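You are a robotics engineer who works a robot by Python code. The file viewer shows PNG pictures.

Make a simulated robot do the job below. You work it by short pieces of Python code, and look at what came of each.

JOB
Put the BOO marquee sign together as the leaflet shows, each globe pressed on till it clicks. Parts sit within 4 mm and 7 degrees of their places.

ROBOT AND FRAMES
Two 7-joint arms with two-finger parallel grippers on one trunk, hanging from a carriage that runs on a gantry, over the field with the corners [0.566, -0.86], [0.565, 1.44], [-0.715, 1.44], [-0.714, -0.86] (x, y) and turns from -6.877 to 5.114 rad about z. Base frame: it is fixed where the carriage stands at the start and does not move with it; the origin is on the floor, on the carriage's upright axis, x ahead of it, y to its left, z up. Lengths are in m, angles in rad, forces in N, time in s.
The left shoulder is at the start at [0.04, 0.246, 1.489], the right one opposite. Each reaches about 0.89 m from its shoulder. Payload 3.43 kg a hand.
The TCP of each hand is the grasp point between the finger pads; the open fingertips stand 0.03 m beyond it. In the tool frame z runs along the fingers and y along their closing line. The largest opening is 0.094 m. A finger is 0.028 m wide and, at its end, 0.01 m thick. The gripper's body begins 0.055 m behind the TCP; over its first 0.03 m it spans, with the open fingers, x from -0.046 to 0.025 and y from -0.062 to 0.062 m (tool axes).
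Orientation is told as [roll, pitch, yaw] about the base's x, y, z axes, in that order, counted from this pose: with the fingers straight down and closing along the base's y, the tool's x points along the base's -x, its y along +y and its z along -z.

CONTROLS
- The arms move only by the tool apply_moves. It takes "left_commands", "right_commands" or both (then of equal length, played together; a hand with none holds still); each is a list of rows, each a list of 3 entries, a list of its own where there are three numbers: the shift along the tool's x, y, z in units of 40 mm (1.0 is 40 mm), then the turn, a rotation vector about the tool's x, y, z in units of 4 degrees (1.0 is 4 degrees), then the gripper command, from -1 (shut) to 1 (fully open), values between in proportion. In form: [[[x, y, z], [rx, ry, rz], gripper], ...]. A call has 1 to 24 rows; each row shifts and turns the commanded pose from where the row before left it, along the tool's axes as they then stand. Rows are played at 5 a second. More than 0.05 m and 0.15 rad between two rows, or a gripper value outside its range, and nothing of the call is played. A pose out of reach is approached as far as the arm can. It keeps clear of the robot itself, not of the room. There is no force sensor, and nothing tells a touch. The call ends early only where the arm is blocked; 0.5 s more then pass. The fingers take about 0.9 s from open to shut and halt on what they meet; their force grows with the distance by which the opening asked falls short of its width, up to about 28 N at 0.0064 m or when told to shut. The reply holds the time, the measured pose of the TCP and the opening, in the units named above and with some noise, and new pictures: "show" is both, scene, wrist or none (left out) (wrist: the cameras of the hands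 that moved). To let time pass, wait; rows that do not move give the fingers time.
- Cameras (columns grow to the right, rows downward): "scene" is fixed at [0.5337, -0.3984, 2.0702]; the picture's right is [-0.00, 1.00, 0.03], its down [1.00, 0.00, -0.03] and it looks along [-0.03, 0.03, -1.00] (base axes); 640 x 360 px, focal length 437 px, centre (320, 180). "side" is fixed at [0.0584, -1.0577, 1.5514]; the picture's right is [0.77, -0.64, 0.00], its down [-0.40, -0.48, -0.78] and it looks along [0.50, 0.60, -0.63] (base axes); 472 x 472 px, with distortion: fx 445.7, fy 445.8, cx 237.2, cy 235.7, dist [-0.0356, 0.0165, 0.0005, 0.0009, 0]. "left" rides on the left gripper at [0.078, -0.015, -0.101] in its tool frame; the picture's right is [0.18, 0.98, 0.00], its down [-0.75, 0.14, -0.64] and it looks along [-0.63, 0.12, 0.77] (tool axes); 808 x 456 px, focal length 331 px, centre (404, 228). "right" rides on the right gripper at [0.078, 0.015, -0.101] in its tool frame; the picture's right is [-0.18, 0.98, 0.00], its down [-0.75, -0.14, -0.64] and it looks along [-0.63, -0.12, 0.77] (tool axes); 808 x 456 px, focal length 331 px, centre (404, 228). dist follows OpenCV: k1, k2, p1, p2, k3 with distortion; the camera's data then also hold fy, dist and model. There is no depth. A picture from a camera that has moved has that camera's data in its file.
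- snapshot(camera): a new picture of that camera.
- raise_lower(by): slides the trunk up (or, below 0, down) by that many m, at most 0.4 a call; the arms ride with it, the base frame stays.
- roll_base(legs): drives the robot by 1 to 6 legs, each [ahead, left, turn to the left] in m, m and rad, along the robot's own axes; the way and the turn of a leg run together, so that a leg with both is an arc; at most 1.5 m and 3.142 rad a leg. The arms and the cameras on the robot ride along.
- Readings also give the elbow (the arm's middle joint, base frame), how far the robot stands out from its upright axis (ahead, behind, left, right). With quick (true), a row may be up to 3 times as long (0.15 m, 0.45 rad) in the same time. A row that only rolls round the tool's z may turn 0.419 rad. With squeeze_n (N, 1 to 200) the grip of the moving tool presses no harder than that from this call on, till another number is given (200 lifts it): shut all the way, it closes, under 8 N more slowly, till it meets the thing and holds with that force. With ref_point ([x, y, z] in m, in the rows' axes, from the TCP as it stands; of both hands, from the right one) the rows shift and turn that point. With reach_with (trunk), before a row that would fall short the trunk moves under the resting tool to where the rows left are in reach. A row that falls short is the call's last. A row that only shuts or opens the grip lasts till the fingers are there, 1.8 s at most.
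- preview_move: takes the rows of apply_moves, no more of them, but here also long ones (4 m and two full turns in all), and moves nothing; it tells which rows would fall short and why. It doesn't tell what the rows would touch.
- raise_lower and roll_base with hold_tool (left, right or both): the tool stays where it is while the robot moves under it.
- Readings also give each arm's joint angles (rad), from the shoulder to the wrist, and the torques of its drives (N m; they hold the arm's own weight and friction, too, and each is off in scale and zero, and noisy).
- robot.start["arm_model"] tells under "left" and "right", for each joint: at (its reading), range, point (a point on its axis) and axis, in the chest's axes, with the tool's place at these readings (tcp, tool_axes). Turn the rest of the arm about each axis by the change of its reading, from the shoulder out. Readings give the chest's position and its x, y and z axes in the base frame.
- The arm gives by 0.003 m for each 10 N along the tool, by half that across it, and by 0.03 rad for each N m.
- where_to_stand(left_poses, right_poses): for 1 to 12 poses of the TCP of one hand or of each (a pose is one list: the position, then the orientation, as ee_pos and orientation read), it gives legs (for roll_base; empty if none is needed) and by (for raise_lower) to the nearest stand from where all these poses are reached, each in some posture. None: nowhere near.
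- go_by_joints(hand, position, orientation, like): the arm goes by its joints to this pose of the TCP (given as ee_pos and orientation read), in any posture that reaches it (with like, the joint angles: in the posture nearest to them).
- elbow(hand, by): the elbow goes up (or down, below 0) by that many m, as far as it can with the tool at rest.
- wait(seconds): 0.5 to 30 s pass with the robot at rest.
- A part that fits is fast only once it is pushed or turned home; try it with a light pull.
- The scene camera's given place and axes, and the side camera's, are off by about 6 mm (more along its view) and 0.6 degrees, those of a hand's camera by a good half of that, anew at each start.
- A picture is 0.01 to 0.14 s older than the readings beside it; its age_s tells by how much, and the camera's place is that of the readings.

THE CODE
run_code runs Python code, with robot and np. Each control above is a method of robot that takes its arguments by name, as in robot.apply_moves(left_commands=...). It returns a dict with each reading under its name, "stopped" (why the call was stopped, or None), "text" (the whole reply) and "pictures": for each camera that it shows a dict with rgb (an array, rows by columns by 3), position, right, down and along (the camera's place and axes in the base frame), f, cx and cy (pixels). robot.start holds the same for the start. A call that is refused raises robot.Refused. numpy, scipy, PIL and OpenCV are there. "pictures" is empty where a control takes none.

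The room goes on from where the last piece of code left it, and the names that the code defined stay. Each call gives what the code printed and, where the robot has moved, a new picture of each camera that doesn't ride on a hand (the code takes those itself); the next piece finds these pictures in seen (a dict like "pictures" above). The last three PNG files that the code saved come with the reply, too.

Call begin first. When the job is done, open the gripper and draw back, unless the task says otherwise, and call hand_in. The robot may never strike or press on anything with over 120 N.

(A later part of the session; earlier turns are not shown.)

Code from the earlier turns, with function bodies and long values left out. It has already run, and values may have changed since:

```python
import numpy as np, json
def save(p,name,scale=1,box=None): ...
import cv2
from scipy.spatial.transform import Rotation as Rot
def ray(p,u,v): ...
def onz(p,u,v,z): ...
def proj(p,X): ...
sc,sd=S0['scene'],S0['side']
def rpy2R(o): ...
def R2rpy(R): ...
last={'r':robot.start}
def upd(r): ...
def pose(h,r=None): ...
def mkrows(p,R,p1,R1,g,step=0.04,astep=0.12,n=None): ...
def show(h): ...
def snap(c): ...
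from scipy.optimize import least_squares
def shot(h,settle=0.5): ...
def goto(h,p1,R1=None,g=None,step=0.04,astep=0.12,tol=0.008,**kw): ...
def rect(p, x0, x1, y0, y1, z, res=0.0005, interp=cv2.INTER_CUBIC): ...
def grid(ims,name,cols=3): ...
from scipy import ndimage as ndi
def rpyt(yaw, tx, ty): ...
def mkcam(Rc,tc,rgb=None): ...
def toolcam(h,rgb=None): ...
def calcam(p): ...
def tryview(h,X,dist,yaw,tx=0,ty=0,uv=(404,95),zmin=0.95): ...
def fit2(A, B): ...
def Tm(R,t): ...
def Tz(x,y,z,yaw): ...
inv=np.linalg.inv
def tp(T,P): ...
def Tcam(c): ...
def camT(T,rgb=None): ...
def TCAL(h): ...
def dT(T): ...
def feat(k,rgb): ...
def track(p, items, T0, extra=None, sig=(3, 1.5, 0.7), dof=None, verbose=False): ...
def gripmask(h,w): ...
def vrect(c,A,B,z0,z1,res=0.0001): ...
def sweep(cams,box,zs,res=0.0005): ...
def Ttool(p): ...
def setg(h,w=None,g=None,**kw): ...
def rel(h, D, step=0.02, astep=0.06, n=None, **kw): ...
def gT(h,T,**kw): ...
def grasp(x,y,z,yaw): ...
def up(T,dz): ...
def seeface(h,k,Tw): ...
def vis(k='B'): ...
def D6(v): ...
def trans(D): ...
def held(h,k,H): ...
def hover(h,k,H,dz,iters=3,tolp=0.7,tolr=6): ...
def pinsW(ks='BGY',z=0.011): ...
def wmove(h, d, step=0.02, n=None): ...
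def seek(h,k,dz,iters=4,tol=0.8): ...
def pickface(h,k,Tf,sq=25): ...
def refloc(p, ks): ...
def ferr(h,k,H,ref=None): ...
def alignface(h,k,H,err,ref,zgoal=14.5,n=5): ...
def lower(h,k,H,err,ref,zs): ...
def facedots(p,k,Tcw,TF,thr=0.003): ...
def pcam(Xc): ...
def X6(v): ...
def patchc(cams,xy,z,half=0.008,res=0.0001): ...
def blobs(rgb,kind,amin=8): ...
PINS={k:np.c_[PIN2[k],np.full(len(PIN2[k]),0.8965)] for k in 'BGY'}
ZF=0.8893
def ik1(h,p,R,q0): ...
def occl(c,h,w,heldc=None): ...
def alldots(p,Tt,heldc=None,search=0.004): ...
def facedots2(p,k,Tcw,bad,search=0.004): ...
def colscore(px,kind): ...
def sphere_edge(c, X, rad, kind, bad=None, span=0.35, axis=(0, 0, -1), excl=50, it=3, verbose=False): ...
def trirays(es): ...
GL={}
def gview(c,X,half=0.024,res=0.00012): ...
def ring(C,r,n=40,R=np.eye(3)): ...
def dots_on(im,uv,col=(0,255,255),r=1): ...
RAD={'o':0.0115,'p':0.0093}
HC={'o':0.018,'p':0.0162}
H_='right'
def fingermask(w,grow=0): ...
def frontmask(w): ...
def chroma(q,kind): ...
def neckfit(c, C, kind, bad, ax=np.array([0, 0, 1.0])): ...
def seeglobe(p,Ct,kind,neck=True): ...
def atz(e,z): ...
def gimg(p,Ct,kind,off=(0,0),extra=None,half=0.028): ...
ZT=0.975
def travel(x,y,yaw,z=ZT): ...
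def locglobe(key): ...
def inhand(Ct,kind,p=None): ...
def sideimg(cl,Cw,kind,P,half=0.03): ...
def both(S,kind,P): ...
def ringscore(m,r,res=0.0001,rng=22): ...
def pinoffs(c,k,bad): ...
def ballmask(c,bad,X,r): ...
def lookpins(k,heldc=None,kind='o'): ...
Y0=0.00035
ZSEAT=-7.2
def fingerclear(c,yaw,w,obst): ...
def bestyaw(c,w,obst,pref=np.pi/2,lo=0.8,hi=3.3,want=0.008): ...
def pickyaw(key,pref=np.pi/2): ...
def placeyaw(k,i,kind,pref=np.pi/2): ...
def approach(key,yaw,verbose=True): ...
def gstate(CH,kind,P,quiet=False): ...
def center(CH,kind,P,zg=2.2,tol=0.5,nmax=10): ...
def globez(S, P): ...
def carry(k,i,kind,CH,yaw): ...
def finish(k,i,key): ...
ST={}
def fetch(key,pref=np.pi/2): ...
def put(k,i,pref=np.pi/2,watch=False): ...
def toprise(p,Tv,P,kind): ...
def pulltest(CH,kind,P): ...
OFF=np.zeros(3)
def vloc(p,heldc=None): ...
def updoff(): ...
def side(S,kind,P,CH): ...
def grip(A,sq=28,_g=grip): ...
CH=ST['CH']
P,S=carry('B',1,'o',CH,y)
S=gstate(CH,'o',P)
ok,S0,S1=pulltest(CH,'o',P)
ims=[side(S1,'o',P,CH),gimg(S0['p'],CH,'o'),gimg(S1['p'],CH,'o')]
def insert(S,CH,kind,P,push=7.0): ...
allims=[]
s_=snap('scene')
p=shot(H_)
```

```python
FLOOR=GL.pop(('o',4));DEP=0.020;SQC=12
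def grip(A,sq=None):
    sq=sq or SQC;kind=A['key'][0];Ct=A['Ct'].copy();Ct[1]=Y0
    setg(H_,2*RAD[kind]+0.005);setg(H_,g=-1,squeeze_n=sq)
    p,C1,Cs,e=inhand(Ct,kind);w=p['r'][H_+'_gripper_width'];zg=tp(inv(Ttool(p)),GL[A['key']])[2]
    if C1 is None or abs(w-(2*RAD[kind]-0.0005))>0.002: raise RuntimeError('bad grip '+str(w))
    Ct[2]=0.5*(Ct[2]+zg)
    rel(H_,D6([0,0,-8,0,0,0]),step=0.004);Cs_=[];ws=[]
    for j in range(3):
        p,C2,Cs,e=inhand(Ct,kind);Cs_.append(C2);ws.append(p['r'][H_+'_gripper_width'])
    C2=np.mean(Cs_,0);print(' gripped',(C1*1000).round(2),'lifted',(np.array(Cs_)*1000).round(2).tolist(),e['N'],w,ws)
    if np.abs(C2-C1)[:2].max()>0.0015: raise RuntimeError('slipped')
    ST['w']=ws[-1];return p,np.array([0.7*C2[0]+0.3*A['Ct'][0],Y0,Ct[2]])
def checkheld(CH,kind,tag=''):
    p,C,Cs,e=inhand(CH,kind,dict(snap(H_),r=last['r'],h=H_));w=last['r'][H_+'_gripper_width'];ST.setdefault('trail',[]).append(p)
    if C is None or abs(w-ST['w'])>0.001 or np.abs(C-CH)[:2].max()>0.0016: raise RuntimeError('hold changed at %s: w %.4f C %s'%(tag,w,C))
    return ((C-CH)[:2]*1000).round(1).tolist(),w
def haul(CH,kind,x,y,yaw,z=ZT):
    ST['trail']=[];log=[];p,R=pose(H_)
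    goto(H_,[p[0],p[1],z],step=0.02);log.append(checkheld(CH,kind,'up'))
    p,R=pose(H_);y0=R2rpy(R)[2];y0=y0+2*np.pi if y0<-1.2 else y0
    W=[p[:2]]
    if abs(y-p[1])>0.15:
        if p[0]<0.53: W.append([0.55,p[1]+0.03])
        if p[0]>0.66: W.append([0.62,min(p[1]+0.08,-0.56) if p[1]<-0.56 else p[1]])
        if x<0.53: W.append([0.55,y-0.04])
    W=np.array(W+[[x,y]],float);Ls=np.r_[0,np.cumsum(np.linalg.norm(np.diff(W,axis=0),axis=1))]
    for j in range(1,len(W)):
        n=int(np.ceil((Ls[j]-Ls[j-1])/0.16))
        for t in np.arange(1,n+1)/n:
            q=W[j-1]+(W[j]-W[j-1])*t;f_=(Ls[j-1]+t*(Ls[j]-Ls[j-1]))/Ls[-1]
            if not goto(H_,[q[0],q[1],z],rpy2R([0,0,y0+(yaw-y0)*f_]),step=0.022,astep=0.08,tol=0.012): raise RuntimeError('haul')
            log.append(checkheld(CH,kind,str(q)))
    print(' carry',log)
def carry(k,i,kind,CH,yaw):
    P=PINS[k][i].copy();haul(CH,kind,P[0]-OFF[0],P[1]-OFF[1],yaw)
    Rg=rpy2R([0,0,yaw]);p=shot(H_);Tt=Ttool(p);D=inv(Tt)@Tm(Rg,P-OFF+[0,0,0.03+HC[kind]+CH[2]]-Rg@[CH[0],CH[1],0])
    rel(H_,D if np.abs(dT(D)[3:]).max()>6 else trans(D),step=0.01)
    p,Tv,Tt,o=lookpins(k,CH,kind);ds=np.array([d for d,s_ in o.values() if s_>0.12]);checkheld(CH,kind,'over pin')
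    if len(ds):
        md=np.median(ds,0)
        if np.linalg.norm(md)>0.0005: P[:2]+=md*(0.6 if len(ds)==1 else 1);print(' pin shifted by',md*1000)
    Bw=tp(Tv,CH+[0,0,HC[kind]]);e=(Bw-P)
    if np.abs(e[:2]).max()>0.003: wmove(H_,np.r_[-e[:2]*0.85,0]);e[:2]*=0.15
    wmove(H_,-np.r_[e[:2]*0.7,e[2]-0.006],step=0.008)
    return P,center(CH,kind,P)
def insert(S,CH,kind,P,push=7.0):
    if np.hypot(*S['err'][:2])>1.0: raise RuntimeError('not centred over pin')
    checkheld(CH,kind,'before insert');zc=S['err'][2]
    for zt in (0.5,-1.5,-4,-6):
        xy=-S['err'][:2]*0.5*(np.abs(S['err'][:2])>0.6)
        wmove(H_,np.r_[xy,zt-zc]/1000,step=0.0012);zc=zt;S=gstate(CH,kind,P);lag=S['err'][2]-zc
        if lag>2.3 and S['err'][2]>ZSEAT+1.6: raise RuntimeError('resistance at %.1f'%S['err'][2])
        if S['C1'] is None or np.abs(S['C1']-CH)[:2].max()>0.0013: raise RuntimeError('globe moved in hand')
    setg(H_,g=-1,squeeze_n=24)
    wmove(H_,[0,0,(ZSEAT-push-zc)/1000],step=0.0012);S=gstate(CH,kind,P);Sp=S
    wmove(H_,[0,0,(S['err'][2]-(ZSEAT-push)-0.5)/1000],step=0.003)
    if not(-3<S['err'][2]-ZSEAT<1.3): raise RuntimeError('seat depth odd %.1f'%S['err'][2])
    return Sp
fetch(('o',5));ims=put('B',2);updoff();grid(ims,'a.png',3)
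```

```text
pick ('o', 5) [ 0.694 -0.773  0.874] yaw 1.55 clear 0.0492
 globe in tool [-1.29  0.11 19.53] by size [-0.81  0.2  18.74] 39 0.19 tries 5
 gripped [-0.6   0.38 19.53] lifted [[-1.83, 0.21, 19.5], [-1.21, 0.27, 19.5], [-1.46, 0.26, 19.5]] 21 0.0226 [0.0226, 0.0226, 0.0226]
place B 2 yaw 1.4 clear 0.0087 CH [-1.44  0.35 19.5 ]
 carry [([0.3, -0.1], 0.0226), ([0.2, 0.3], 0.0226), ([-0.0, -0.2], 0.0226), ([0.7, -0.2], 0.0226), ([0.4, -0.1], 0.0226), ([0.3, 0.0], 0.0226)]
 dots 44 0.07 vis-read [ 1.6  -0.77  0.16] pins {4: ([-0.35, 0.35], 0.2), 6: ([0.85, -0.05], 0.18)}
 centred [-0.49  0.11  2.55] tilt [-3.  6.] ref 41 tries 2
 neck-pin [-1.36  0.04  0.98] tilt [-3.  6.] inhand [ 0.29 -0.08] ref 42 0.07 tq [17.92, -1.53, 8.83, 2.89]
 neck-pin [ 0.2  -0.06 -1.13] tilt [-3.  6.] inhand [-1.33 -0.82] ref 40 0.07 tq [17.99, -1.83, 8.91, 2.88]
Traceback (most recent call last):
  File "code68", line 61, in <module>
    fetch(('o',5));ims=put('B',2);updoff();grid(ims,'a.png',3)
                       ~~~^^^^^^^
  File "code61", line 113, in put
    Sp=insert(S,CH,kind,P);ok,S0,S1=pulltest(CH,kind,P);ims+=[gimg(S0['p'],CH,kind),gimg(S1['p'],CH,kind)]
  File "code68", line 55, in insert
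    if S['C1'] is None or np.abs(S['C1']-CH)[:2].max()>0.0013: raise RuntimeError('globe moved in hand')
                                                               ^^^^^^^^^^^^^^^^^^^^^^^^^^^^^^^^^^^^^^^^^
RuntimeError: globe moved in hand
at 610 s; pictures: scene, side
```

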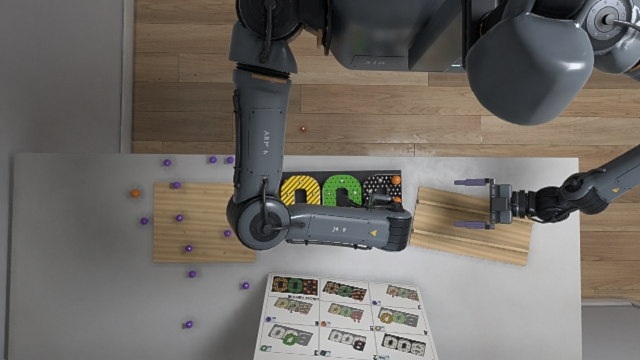

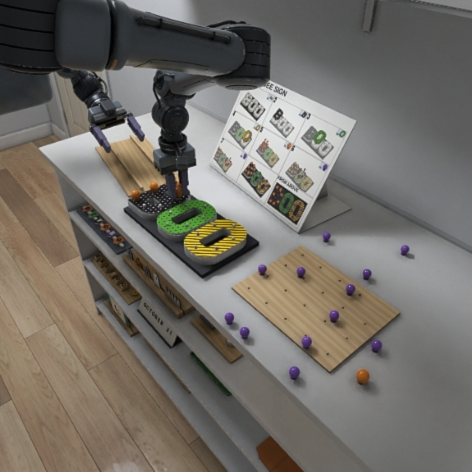

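```python
def inhand(Ct,kind,p=None,fixy=True):
    p=p or shot(H_);e=seeglobe(p,Ct,kind)
    if e is None: return p,None,None,None
    pts=e['pts'];o=e['o']
    def f(x):
        v=np.array([x[0]/1000,Ct[1] if fixy else x[1]/1000,Ct[2]])-o;d=np.linalg.norm(v);return (np.arccos(np.clip(pts@v/d,-1,1))-np.arcsin(RAD[kind]/d))*331
    v=Ct-o;v/=np.linalg.norm(v);e1=np.array([0,0,-1.]);e1-=v*(e1@v);e1/=np.linalg.norm(e1);q=pts-np.outer(pts@v,v);cs=q@e1/np.linalg.norm(q,axis=1)
    if fixy:
        if (cs>0.6).sum()<5: return p,None,None,None
        pts=pts[cs>0.6]
    s=least_squares(f,Ct[:2]*1000,loss='cauchy',f_scale=0.3)
    return p,np.array([s.x[0]/1000,Ct[1] if fixy else s.x[1]/1000,Ct[2]]),e['o']+e['n']*RAD[kind]/np.sin(e['al']),e
CH=ST['CH'];P=ST['P']
print('pre',inhand(ST['A']['Ct'],'o',ST['A']['p'])[1]*1000,[ (inhand(CH,'o',q)[1][0]*1000).round(2) for q in [ST['pg']]+ST['trail']])
S=gstate(CH,'o',P);grid([gimg(ST['pg'],CH,'o'),gimg(ST['S']['p'],CH,'o'),gimg(S['p'],CH,'o',extra=tp(inv(S['Tv']),P)),side(S,'o',P,CH)],'a.png',4)
```

```text
pre [-1.3956  0.1073 19.5277] [np.float64(-1.34), np.float64(-1.28), np.float64(-1.33), np.float64(-1.18), np.float64(-1.22), np.float64(-1.37), np.float64(-1.62), np.float64(-1.56), np.float64(-1.55)]
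 neck-pin [ 0.21 -0.08 -1.15] tilt [-3.  6.] inhand None ref 44 0.07 tq [17.85, -1.66, 8.86, 2.85]
at 610 s; pictures: scene, side, a.png
```

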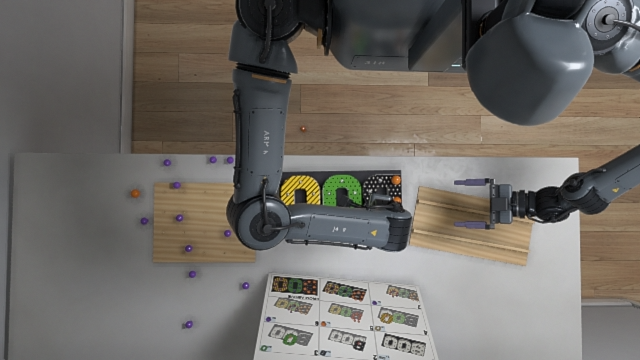

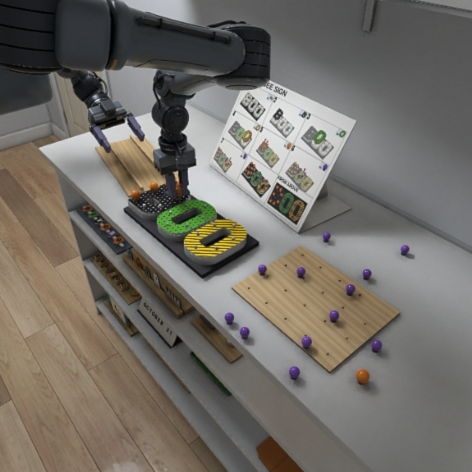

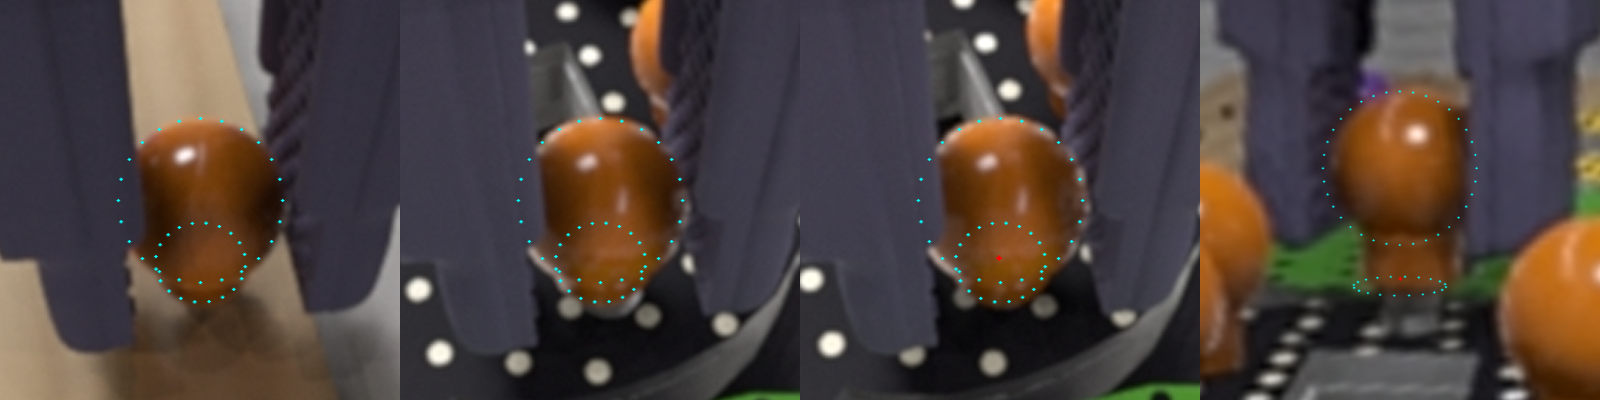

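```python
def edgesearch(p,C,kind,dirv,span=0.006):
    # slide a sphere of known size along dirv (tool frame); best match of the outline's upper arc
    c=toolcam(H_,p['rgb']);bad=frontmask(p['r'][H_+'_gripper_width']);w=cv2.GaussianBlur(chroma(p['rgb'].astype(np.float32),kind),(0,0),0.6);o=np.array(c['position'])
    ts=np.arange(-span,span+1e-9,0.0001);ang=np.radians(np.arange(-42,42.1,3));S=[]
    for t in ts:
        v=C+t*np.asarray(dirv)-o;d=np.linalg.norm(v);n=v/d;al=np.arcsin(RAD[kind]/d);e1=np.array([0,0,-1.]);e1-=n*(e1@n);e1/=np.linalg.norm(e1);e2=np.cross(n,e1)
        E=np.cos(ang)[:,None]*e1+np.sin(ang)[:,None]*e2;a=np.array([al-1/331,al+1/331]);uv=proj(c,o+np.cos(a)[:,None,None]*n+np.sin(a)[:,None,None]*E[None])
        val=ndi.map_coordinates(w,[uv[...,1],uv[...,0]],order=1);ok=~bad[np.round(uv[1,:,1]).astype(int),np.round(uv[1,:,0]).astype(int)]
        g=(val[0]-val[1])[ok];S.append(np.mean(np.sign(g)*np.sqrt(np.abs(g))) if ok.sum()>5 else 0)
    S=ndi.gaussian_filter1d(np.array(S),2,mode='nearest');j=S.argmax();return ts[j],S[j]**2
def inhand(Ct,kind,p=None):
    p=p or shot(H_);t,s_=edgesearch(p,Ct,kind,[1,0,0],0.004)
    uv=np.round(proj(toolcam(H_),Ct+[-0.003,0,0.002])).astype(int);cs=np.median(colscore(p['rgb'][uv[1]-5:uv[1]+6,uv[0]-5:uv[0]+6],kind))
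    if s_<3 or cs<(0.35 if kind=='o' else 0.17): return p,None,None,None
    return p,Ct+[t,0,0],None,dict(N=round(float(s_),1))
def toprise(p,Tv,P,kind):
    Cp=tp(inv(Tv),np.r_[P[:2],ZF+HC[kind]]);t,s_=edgesearch(p,Cp,kind,Tv[:3,:3].T@[0,0,1.],0.008);return float(t*1000) if s_>3 else np.nan
print('pre',inhand(ST['A']['Ct'],'o',ST['A']['p'])[1]*1000,[(float((inhand(CH,'o',q)[1][0]*1000).round(2)),inhand(CH,'o',q)[3]['N']) for q in [ST['pg']]+ST['trail']+[S['p']]])
def insert(S,CH,kind,P,push=7.0):
    if np.hypot(*S['err'][:2])>1.0: raise RuntimeError('not centred over pin')
    checkheld(CH,kind,'before insert');zc=S['err'][2]
    for zt in (0.5,-1.5,-4,-6):
        if zt>zc-0.7: continue
        xy=-S['err'][:2]*0.5*(np.abs(S['err'][:2])>0.6)
        wmove(H_,np.r_[xy,zt-zc]/1000,step=0.0012);zc=zt;S=gstate(CH,kind,P);lag=S['err'][2]-zc
        if lag>2.3 and S['err'][2]>ZSEAT+1.6: raise RuntimeError('resistance at %.1f'%S['err'][2])
        if S['C1'] is None or np.abs(S['C1']-CH)[:2].max()>0.0012: raise RuntimeError('globe moved in hand')
    setg(H_,g=-1,squeeze_n=24)
    wmove(H_,[0,0,(ZSEAT-push-zc)/1000],step=0.0012);S=gstate(CH,kind,P);Sp=S
    wmove(H_,[0,0,(S['err'][2]-(ZSEAT-push)-0.5)/1000],step=0.003)
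    if not(-3<S['err'][2]-ZSEAT<1.3): raise RuntimeError('seat depth odd %.1f'%S['err'][2])
    return Sp
def rest(k,i,S):
    CH,P,key=ST['CH'],ST['P'],ST['key'];kind=key[0]
    insert(S,CH,kind,P);ok,S0,S1=pulltest(CH,kind,P);ims=[gimg(S0['p'],CH,kind),gimg(S1['p'],CH,kind)]
    if ok: finish(k,i,key);updoff()
    return ok,ims
ok,ims=rest('B',2,S);grid(ims,'a.png',2)
```

```text
pre [-1.3882  0.1073 19.5277] [(-1.34, 19.2), (-1.24, 21.8), (-1.34, 19.4), (-1.24, 27.2), (-1.24, 31.5), (-1.44, 80.0), (-1.64, 21.2), (-1.64, 5.1), (-1.74, 24.7), (-1.64, 23.4)]
 neck-pin [ 0.56 -0.18 -4.84] tilt [-6.  4.] inhand [-0.1  0. ] ref 42 0.07 tq [18.51, -0.16, 8.35, 2.13]
 neck-pin [ 0.43 -0.17 -6.72] tilt [-3.  5.] inhand [-0.1  0. ] ref 41 0.07 tq [18.32, -1.87, 8.57, 2.52]
 neck-pin [ 0.34  0.39 -7.84] tilt [-5.  5.] inhand [-0.2  0. ] ref 40 0.08 tq [12.63, -0.26, 4.23, 0.7]
 pull: hand rose 3.9, globe above seat 0.1 -> 0.2, width 0.0232 FAST
 sign offset (vis-read) [ 1.71 -0.81 -0.17  1.58 -1.55 -5.71]
at 623 s; pictures: scene, side, a.png
```

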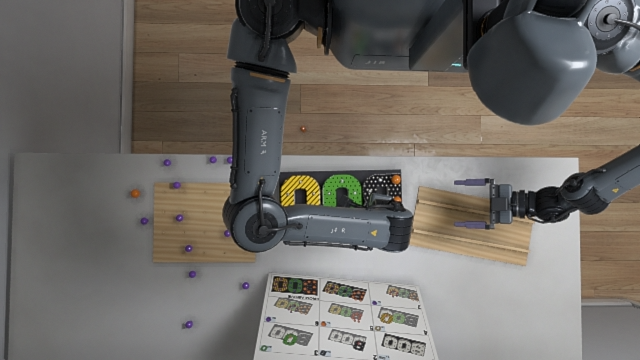

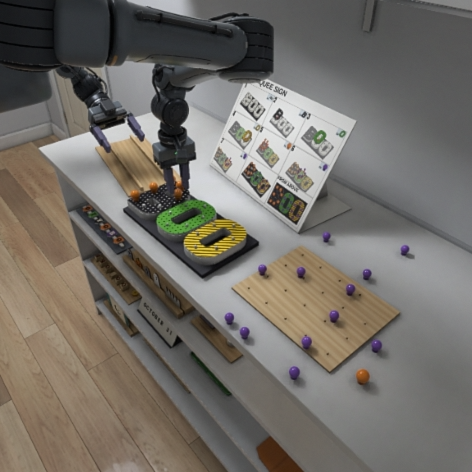

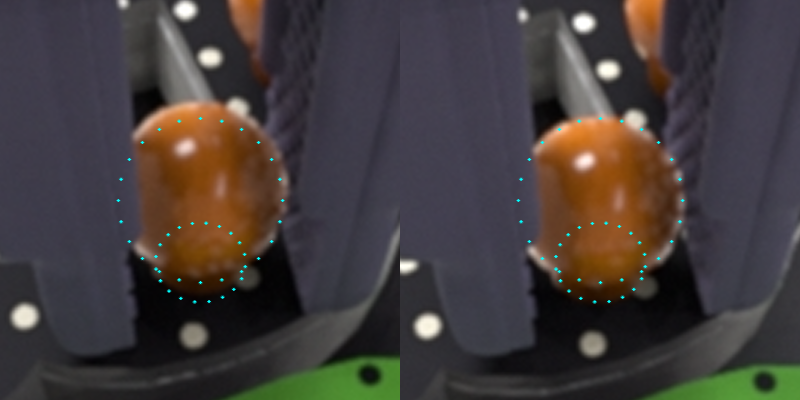

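```python
OFFT=np.eye(4);VRD2=[]
def setoff(at,d,yaw):
    OFFT[:]=Tm(np.eye(3),at+d)@Tz(0,0,0,yaw)@Tm(np.eye(3),-at)
setoff(pose(H_)[0],OFF.copy(),-0.005)
def vloc(p,heldc=None):
    h=p['h'];Tr=Ttool(p);Tt=OFFT@Tr;hw=None if heldc is None else tp(Tt,heldc)
    P,uv=alldots(p,Tt,hw,search=0.003);C=TCAL(h)
    def f(x): return np.r_[((pcam(tp(inv(Tt@X6(x)@C),P))-uv)/0.15).ravel(),x/np.r_[[0.0008]*3,[0.0012,0.0012,0.003]]]
    s=least_squares(f,np.zeros(6),loss='soft_l1',x_scale=1e-3);Tv=Tt@X6(s.x)
    if len(P)>15 and h==H_: VRD2.append(np.r_[Tr[:3,3],Tv[:3,3]-Tr[:3,3],Rot.from_matrix(Tv[:3,:3]@Tr[:3,:3].T).as_rotvec()])
    return Tv,len(P),(np.median(np.abs(s.fun[:-6]))*0.15 if len(P) else 9),Tr
def updoff(n=5):
    m=np.mean(VRD2[-n:],0);setoff(m[:3],m[3:6]*[1,1,0.5],m[8]);print(' sign offset (vis-read)',(m[3:]*1000).round(2))
def carry(k,i,kind,CH,yaw):
    P=PINS[k][i].copy();Pr=tp(inv(OFFT),P);haul(CH,kind,Pr[0],Pr[1],yaw)
    Rg=rpy2R([0,0,yaw]);p=shot(H_);Tt=Ttool(p);D=inv(Tt)@Tm(Rg,Pr+[0,0,0.03+HC[kind]+CH[2]]-Rg@[CH[0],CH[1],0])
    rel(H_,D if np.abs(dT(D)[3:]).max()>6 else trans(D),step=0.01)
    p,Tv,Tt,o=lookpins(k,CH,kind);ds=np.array([d for d,s_ in o.values() if s_>0.12]);checkheld(CH,kind,'over pin')
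    if len(ds):
        md=np.median(ds,0)
        if np.linalg.norm(md)>0.0005: P[:2]+=md*(0.6 if len(ds)==1 else 1);print(' pin shifted by',md*1000)
    Bw=tp(Tv,CH+[0,0,HC[kind]]);e=(Bw-P)
    if np.abs(e[:2]).max()>0.003: wmove(H_,np.r_[-e[:2]*0.85,0]);e[:2]*=0.15
    wmove(H_,-np.r_[e[:2]*0.7,e[2]-0.006],step=0.008)
    return P,center(CH,kind,P)
fetch(('o',6));ims=put('B',6);updoff();grid(ims,'a.png',3)
```

```text
pick ('o', 6) [ 0.52  -0.847  0.868] yaw 1.55 clear 0.0369
 globe in tool [-0.67  0.68 20.67] by size [ 0.13  0.83 19.32] 33 0.16 tries 1
 gripped [-0.77  0.35 20.67] lifted [[-0.77, 0.35, 20.67], [-0.77, 0.35, 20.67], [-0.87, 0.35, 20.67]] 22.6 0.0225 [0.0225, 0.0225, 0.0225]
place B 6 yaw 1.55 clear 0.0187 CH [-0.77  0.35 20.67]
 carry [([0.1, 0.0], 0.0225), ([-0.0, 0.0], 0.0225), ([0.1, 0.0], 0.0225), ([-0.0, 0.0], 0.0225), ([-0.1, 0.0], 0.0225), ([-0.2, 0.0], 0.0225), ([0.4, 0.0], 0.0225)]
 dots 39 0.07 vis-read [ 2.25 -0.22 -0.13] pins {4: ([0.5, -0.15], 0.18)}
 pin shifted by [ 0.5  -0.15]
 centred [0.05 0.1  3.16] tilt [-5. -4.] ref 39 tries 2
 neck-pin [0.8  0.18 1.54] tilt [-5. -4.] inhand [-0.1  0. ] ref 39 0.07 tq [15.62, -2.4, 8.52, 3.57]
 neck-pin [ 0.92  0.24 -0.21] tilt [-5. -3.] inhand [-0.2  0. ] ref 35 0.06 tq [15.67, -2.08, 8.53, 3.63]
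 neck-pin [-0.02 -0.27 -3.56] tilt [-6. -4.] inhand [-0.4  0. ] ref 38 0.07 tq [15.72, -1.98, 8.36, 3.58]
 neck-pin [-0.55 -0.1  -5.45] tilt [-6. -3.] inhand [-0.4  0. ] ref 39 0.06 tq [15.5, -2.73, 8.45, 3.53]
 neck-pin [-0.05  0.45 -7.71] tilt [-4. -6.] inhand [-0.5  0. ] ref 37 0.08 tq [12.98, -0.36, 4.65, 0.57]
 pull: hand rose 3.5, globe above seat 0.6 -> 0.7, width 0.0235 FAST
 sign offset (vis-read) [ 2.68 -0.28  0.32  1.79  0.53 -8.2 ]
at 666 s; pictures: scene, side, a.png
```

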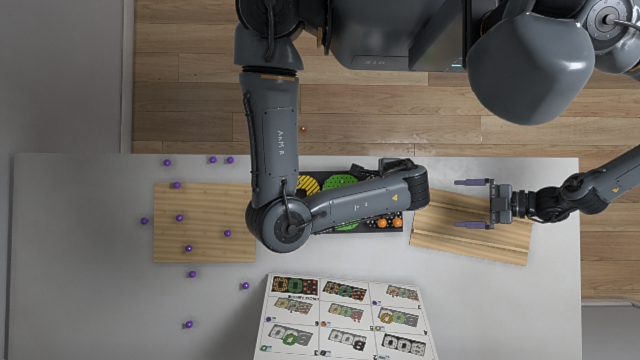

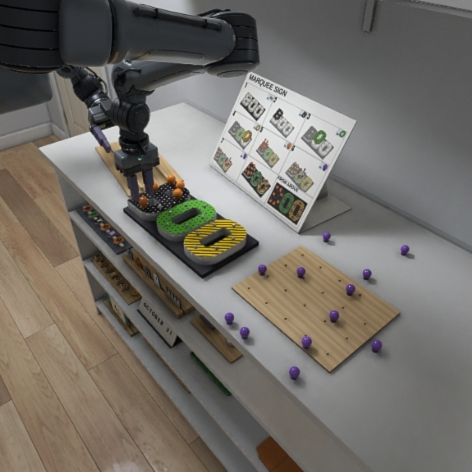

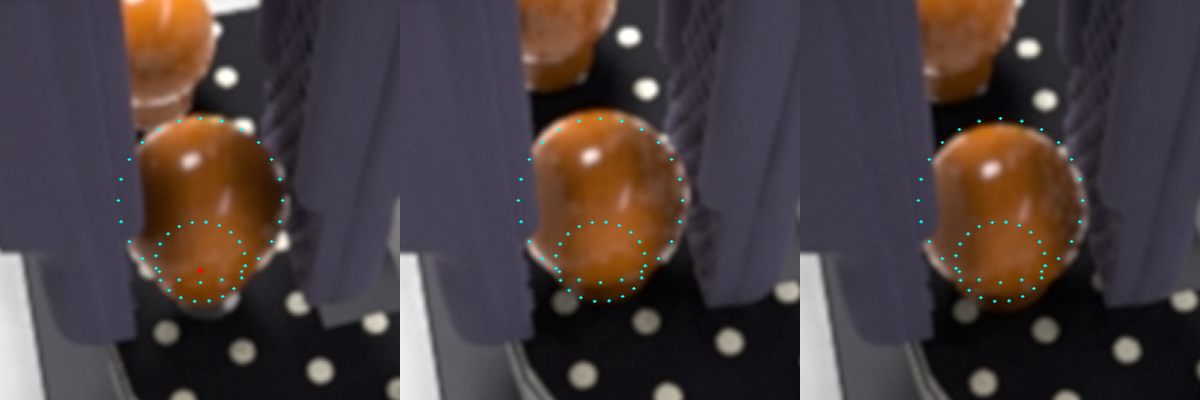

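```python
goto(H_,pose(H_)[0]*[1,1,0]+[0,0,1.0]);goto(H_,[0.56,-0.44,1.04],rpy2R([0,0,np.pi/2]));setg(H_,g=1)
goto('left',[0.56,0.17,1.04],rpy2R([0,0,-np.pi/2]));show('left');show('right')
r=upd(robot.roll_base(legs=[[-0.37,0,0]]));print(r['text'])
s_=snap('scene');print(blobs(s_['rgb'][100:150,280:330],'o',2),onz(sc,303,129,0.012))
```

```text
left [0.5595, 0.1669, 1.0386] [0.008, -0.001, -1.575] w 0.0939 q [1.648, 1.244, -2.068, 2.112, -1.187, -0.197, 0.834] elb [0.3868, 0.365, 1.4164] t 673.9
right [0.5613, -0.4384, 1.0413] [0.002, 0.001, 1.57] w 0.0934 q [1.677, 0.867, -2.112, 2.152, -1.147, -0.185, 1.211] elb [0.4753, -0.682, 1.4298] t 673.9
time_s: 676.4
left_ee_pos: [0.1883, 0.1704, 1.0399]
left_orientation: [0.001, -0.001, -1.581]
left_gripper_width: 0.0939
left_joint angles: [1.648, 1.241, -2.066, 2.108, -1.19, -0.19, 0.834]
left_joint torques: [14.11, -1.6, 7.79, -0.11, -0.14, 0.04, 0.19]
left_elbow: [0.0159, 0.368, 1.4135]
right_ee_pos: [0.1859, -0.4376, 1.0417]
right_orientation: [0.0, 0.0, 1.562]
right_gripper_width: 0.0934
right_joint angles: [1.677, 0.869, -2.112, 2.152, -1.145, -0.185, 1.211]
right_joint torques: [15.41, -1.48, 8.09, 1.81, -0.17, 0.28, -0.07]
right_elbow: [0.0995, -0.6769, 1.4281]
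trunk travel left (down, up): [-0.653, 0.128]
robot x, y, heading: [-0.1701, -0.1897, -0.021]
stands out: [0.434, 0.094, 0.635, 0.566]
chest position: [-0.1716, -0.185, 1.4194]
chest axes: [[0.9998, -0.0206, 0.0002], [0.0206, 0.9998, 0.0], [-0.0002, 0.0, 1.0]]
[(np.float64(22.5), np.float64(30.0), 2)] [ 0.2372 -0.4183  0.012 ]
at 676 s; pictures: scene, side
```

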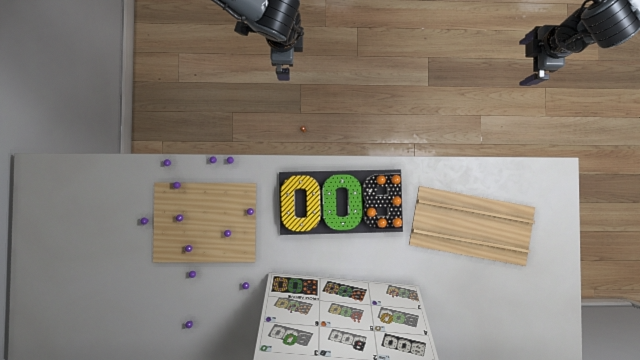

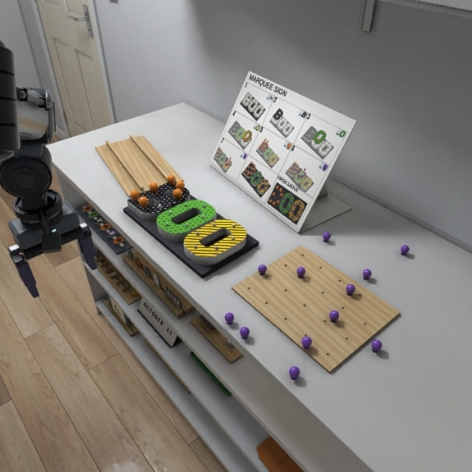

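```python
r=upd(robot.raise_lower(by=-0.33));print(r['stopped'],r['right_ee_pos'])
if not r['stopped']:
    r=upd(robot.raise_lower(by=-0.30));print(r['text'])
p=shot(H_);save(np.rot90(p['rgb'],2).copy(),'a.png',1.5)
```

```text
None [0.1847, -0.4363, 0.712]
time_s: 685.4
left_ee_pos: [0.1873, 0.1699, 0.4096]
left_orientation: [0.001, -0.001, -1.581]
left_gripper_width: 0.0939
left_joint angles: [1.648, 1.237, -2.073, 2.103, -1.183, -0.192, 0.833]
left_joint torques: [13.14, -1.01, 7.69, 0.14, -0.01, 0.0, 0.11]
left_elbow: [0.0137, 0.3686, 0.7884]
right_ee_pos: [0.1849, -0.4367, 0.4117]
right_orientation: [0.0, 0.0, 1.562]
right_gripper_width: 0.0934
right_joint angles: [1.672, 0.866, -2.112, 2.147, -1.143, -0.187, 1.208]
right_joint torques: [14.69, -1.5, 7.93, 1.89, -0.06, 0.15, -0.07]
right_elbow: [0.0953, -0.6761, 0.7989]
trunk travel left (down, up): [-0.023, 0.758]
robot x, y, heading: [-0.1705, -0.1897, -0.021]
stands out: [0.435, 0.094, 0.635, 0.565]
chest position: [-0.1717, -0.1865, 0.7924]
chest axes: [[0.9998, -0.0206, 0.0002], [0.0206, 0.9998, 0.0], [-0.0002, 0.0, 1.0]]
at 686 s; pictures: scene, side, a.png
```

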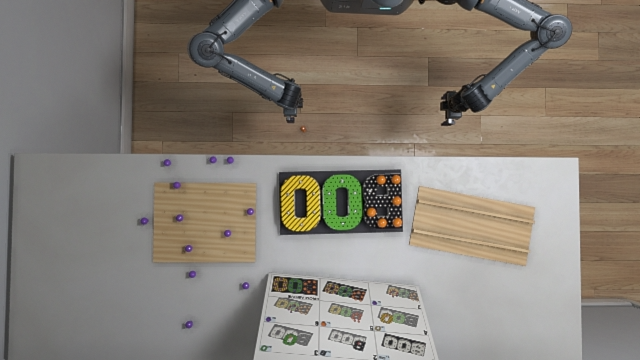

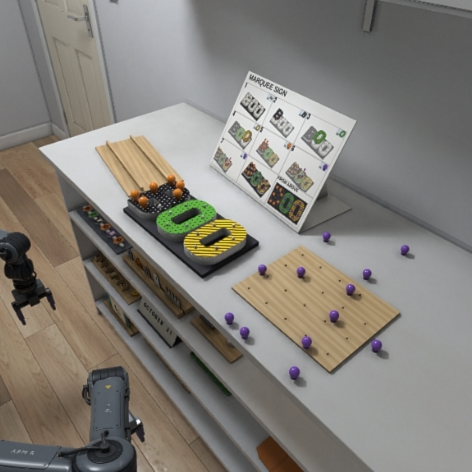

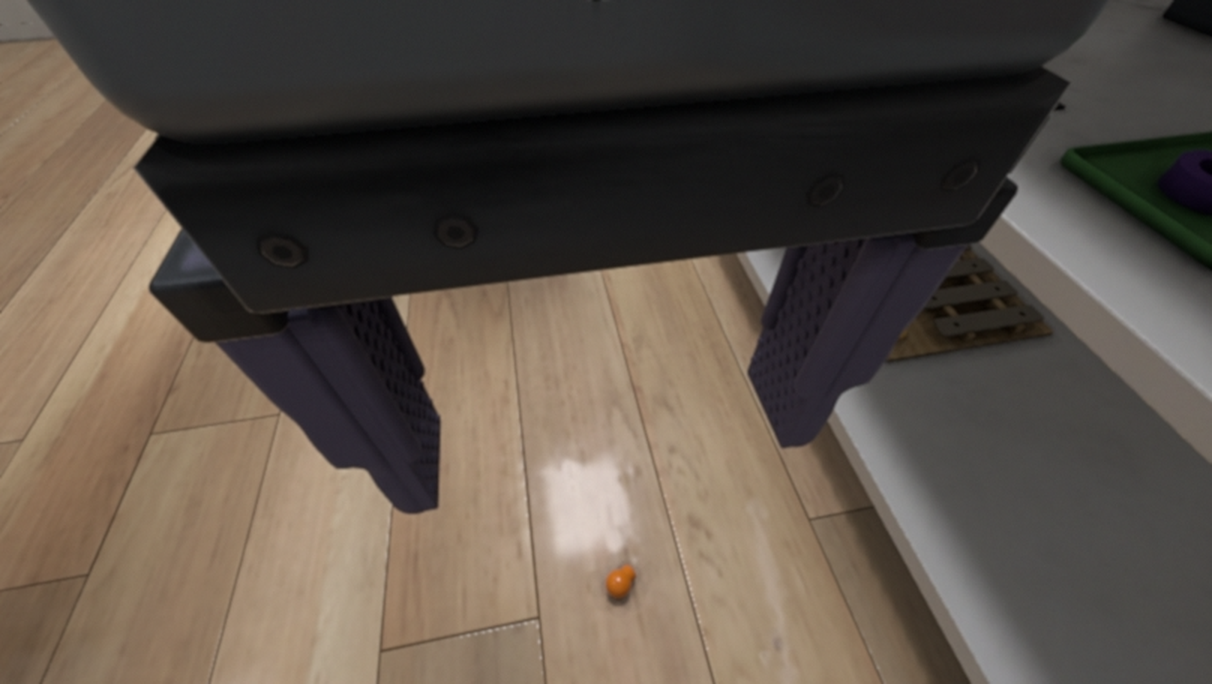

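```python
b=max(blobs(p['rgb'],'o',30),key=lambda t:t[2]);Xg=onz(calcam(p),b[0],b[1],0.0115);print(b,Xg)
VFl=[]
for yaw,tx,ty,dist in [(1.57,0,0,0.22),(0.7,0,0.0,0.2),(2.6,0,0,0.2),(3.4,0,0.1,0.2),(1.57,0,0.2,0.2)]:
    v=tryview(H_,Xg,dist,yaw,tx,ty,uv=(404,120),zmin=0.06)
    if v: VFl.append(v);show(H_)
es=[]
for v in VFl:
    c=calcam(v);b=max(blobs(v['rgb'],'o',30),key=lambda t:t[2]);o,d=ray(c,b[0],b[1]);es.append(dict(o=o,n=d,al=0.05))
Xb=trirays(es)[0];print(Xb)
grid([rect(calcam(v),Xb[0]-0.03,Xb[0]+0.03,Xb[1]-0.03,Xb[1]+0.03,0.0115,0.00015)[:400,:400] for v in VFl],'a.png',3)
```

```text
(np.float64(393.8531746031746), np.float64(67.48809523809524), 252) [ 0.2066 -0.3877  0.0115]
right [0.2056, -0.3938, 0.1133] [-0.003, 0.003, 1.573] w 0.0934 q [1.009, 0.417, -2.147, 1.234, -0.66, -0.253, 0.834] elb [0.1196, -0.5519, 0.6033] t 689.0
right [0.2123, -0.382, 0.0982] [0.003, 0.006, 0.7] w 0.0934 q [0.845, 0.415, -1.864, 1.103, -0.749, -0.332, 1.496] elb [0.0952, -0.5489, 0.5688] t 692.1
right [0.2017, -0.3859, 0.0966] [0.005, 0.001, 2.598] w 0.0934 q [0.986, 0.361, -2.182, 1.164, -0.628, -0.225, -0.176] elb [0.1222, -0.5325, 0.5957] t 696.2
right [0.1953, -0.3892, 0.0957] [-0.009, 0.103, -2.885] w 0.0934 q [0.963, 0.435, -2.189, 1.258, -0.49, -0.337, -1.021] elb [0.1116, -0.5593, 0.5931] t 698.5
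right [0.2062, -0.3647, 0.0931] [-0.005, 0.202, 1.571] w 0.0934 q [0.627, 0.309, -1.44, 0.976, -0.911, -0.766, 0.405] elb [0.0618, -0.5122, 0.5204] t 702.8
[ 0.2058 -0.3891  0.0104]
at 703 s; pictures: scene, side, a.png
```

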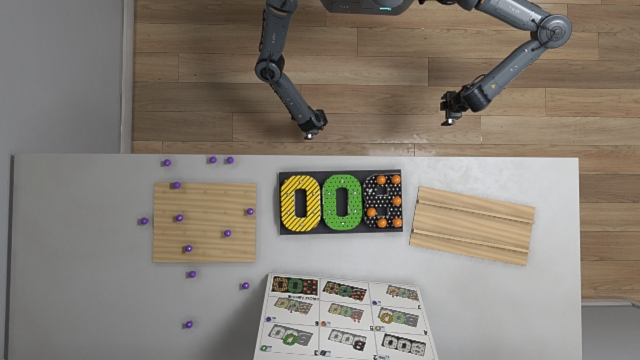

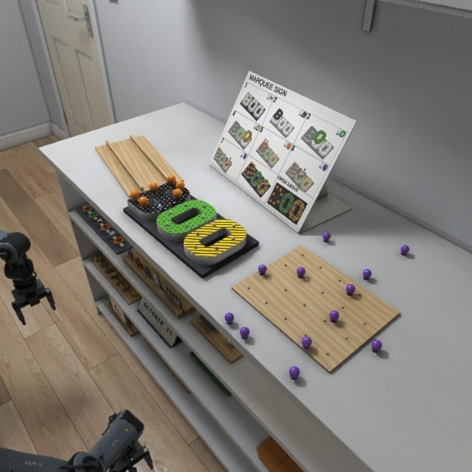

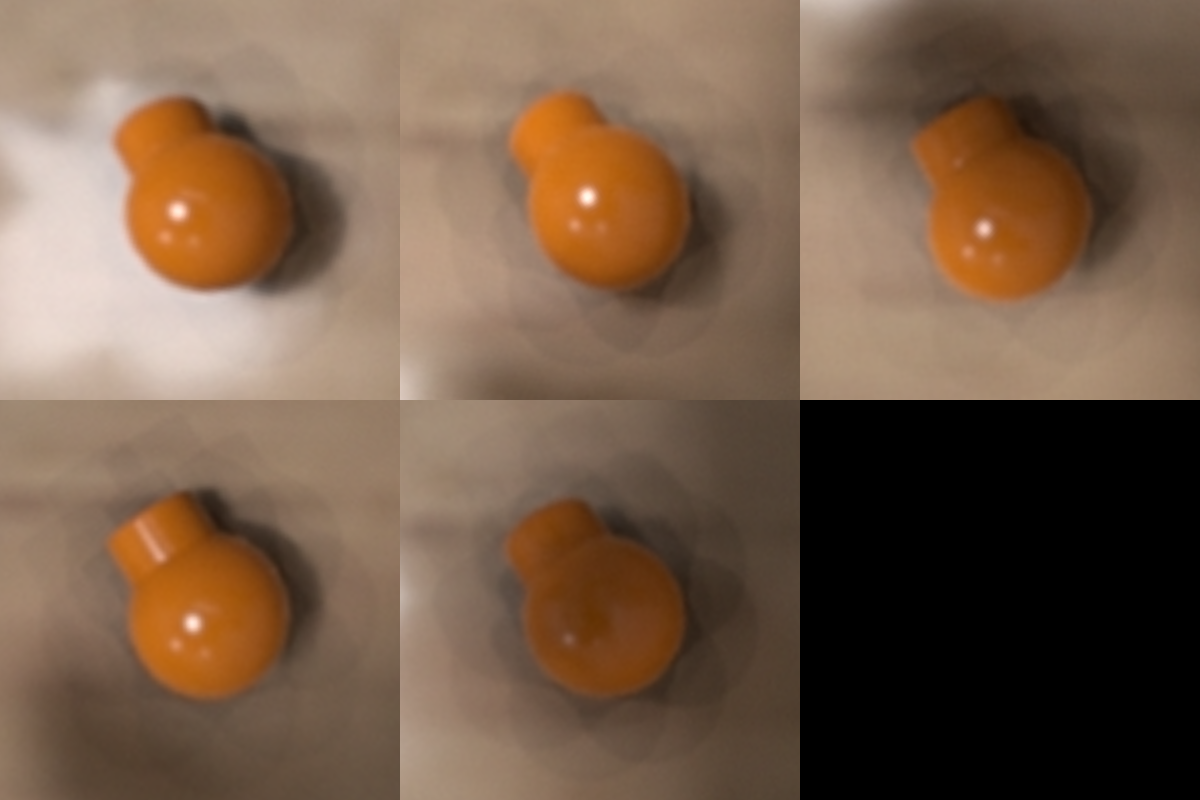

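```python
from scipy.optimize import minimize
def axv(az,el): return np.array([np.cos(az)*np.cos(el),np.sin(az)*np.cos(el),np.sin(el)])
def silh(c,C,a,box,s=4,kind='o'):
    m=np.zeros(((box[3]-box[1])*s,(box[2]-box[0])*s),np.uint8);t=np.arange(48)*np.pi/24
    def circ(Cn,n,r):
        e1=np.cross(n,[0.3,0.2,0.93]);e1/=np.linalg.norm(e1);e2=np.cross(n,e1);return Cn+r*(np.cos(t)[:,None]*e1+np.sin(t)[:,None]*e2)
    def fill(P): cv2.fillConvexPoly(m,cv2.convexHull(np.round(((proj(c,P)-box[:2]+0.5)*s-0.5)*16).astype(np.int32)),255,cv2.LINE_AA,4)
    n=C-c['position'];n/=np.linalg.norm(n);fill(circ(C,n,RAD[kind]));fill(np.vstack([circ(C+a*0.005,a,0.0073),circ(C+a*HC[kind],a,0.0073)]))
    return cv2.resize(m,None,fx=1/s,fy=1/s,interpolation=cv2.INTER_AREA)/255.
def fitglobe(cams,C0,a0,bads=None,fixC=None):
    dat=[]
    for j,c in enumerate(cams):
        u=np.round(proj(c,C0)).astype(int);r=int(0.03/np.linalg.norm(C0-c['position'])*331*1.2);box=np.array([max(u[0]-r,0),max(u[1]-r,0),u[0]+r,u[1]+r])
        px=c['rgb'][box[1]:box[3],box[0]:box[2]];m=np.clip((colscore(px,'o')-0.2)/0.25,0,1);m=np.maximum(m,ndi.binary_fill_holes(m>0.5)&~(m>0.5))
        w=np.ones_like(m) if bads is None else ~bads[j][box[1]:box[3],box[0]:box[2]];dat.append((c,box,m,w))
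    e1=np.cross(a0,[0.1,0.05,1.]) if abs(a0[2])<0.8 else np.cross(a0,[0,1.,0]);e1/=np.linalg.norm(e1);e2=np.cross(a0,e1)
    def un(x):
        a=a0+x[3]/18*e1+x[4]/18*e2;return C0+x[:3]/1000*(1 if fixC is None else np.array(fixC)),a/np.linalg.norm(a)
    s=minimize(lambda x:sum((w*(silh(c,*un(x),box)-m)**2).sum() for c,box,m,w in dat),np.zeros(5),method='Nelder-Mead',options=dict(initial_simplex=np.vstack([np.zeros(5),np.eye(5)*1.5]),xatol=0.02,fatol=0.05,maxfev=700))
    return (*un(s.x),s.fun)
Cf,af,e=fitglobe([calcam(v) for v in VFl],np.array([0.2045,-0.390,0.0115]),axv(0.515,-0.24));az=np.arctan2(af[1],af[0]);print(Cf,af,az,np.degrees(np.arcsin(af[2])),e)
r=upd(robot.raise_lower(by=-0.018))
CG_=np.array([-0.007,Y0,0.0235]);Rf=rpy2R(rpyt(az+np.pi,0,0.80));Tg=Tm(Rf,np.r_[Cf[:2],0.0115]-Rf@CG_);print(Tg[:3,3],Rf[:,2],'neck in tool',Rf.T@af)
R1_=rpy2R(rpyt(2.7,0,0.3));p1_=np.array([0.19,-0.40,0.12])
rows=mkrows(*pose(H_),p1_,R1_,1,0.1,0.3)+mkrows(p1_,R1_,up(Tg,0.07)[:3,3],Rf,1,0.1,0.3)+mkrows(up(Tg,0.07)[:3,3],Rf,Tg[:3,3]-[0,0,0.003],Rf,1)
print(robot.preview_move(right_commands=rows)['text'])
```

```text
[ 0.2034 -0.3909  0.0122] [ 0.7668  0.5468 -0.3361] 0.6194624374041765 -19.638743354123235 417.23961857276674
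[ 0.1935 -0.3975  0.0329] [ 0.5841  0.4165 -0.6967] neck in tool [0.4151 0.     0.9098]
every row is in reach
at 704 s; pictures: scene, side
```

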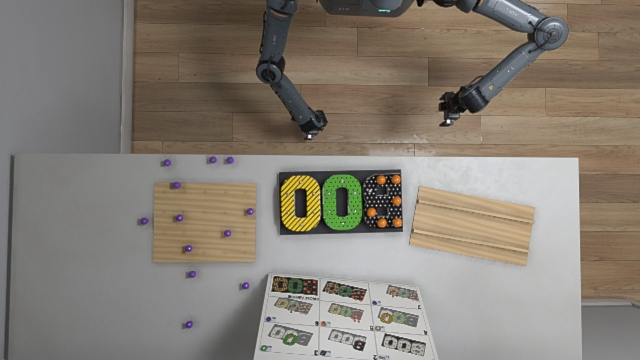

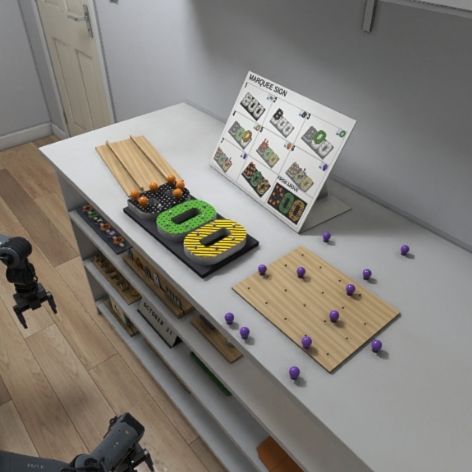

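```python
goto(H_,p1_,R1_);gT(H_,up(Tg,0.07));setg(H_,0.04);gT(H_,up(Tg,0.03),step=0.015);show(H_)
v=shot(H_)
def ovl(c,C,a,r=0.028):
    u=np.round(proj(c,C)).astype(int);R_=int(r/np.linalg.norm(C-c['position'])*331);box=np.array([max(u[0]-R_,0),max(u[1]-R_,0),max(u[0]-R_,0)+2*R_,max(u[1]-R_,0)+2*R_])
    im=cv2.resize(c['rgb'][box[1]:box[3],box[0]:box[2]],(400,400),interpolation=cv2.INTER_CUBIC);m=cv2.resize(silh(c,C,a,box),(400,400),interpolation=cv2.INTER_CUBIC)>0.5
    cs,_=cv2.findContours(m.astype(np.uint8),cv2.RETR_EXTERNAL,cv2.CHAIN_APPROX_NONE)
    for q in cs: dots_on(im,q[::8,0].astype(float))
    return im
grid([ovl(calcam(q),Cf,af) for q in VFl+[v]],'a.png',3);save(np.rot90(v['rgb'],2).copy(),'b.png',1.5)
```

```text
right [0.1937, -0.3977, 0.0628] [-0.007, 0.806, -2.531] w 0.0403 q [0.618, 0.578, -2.185, 1.107, 0.592, -0.171, -1.822] elb [0.0159, -0.5963, 0.519] t 711.6
at 712 s; pictures: scene, side, a.png, b.png
```

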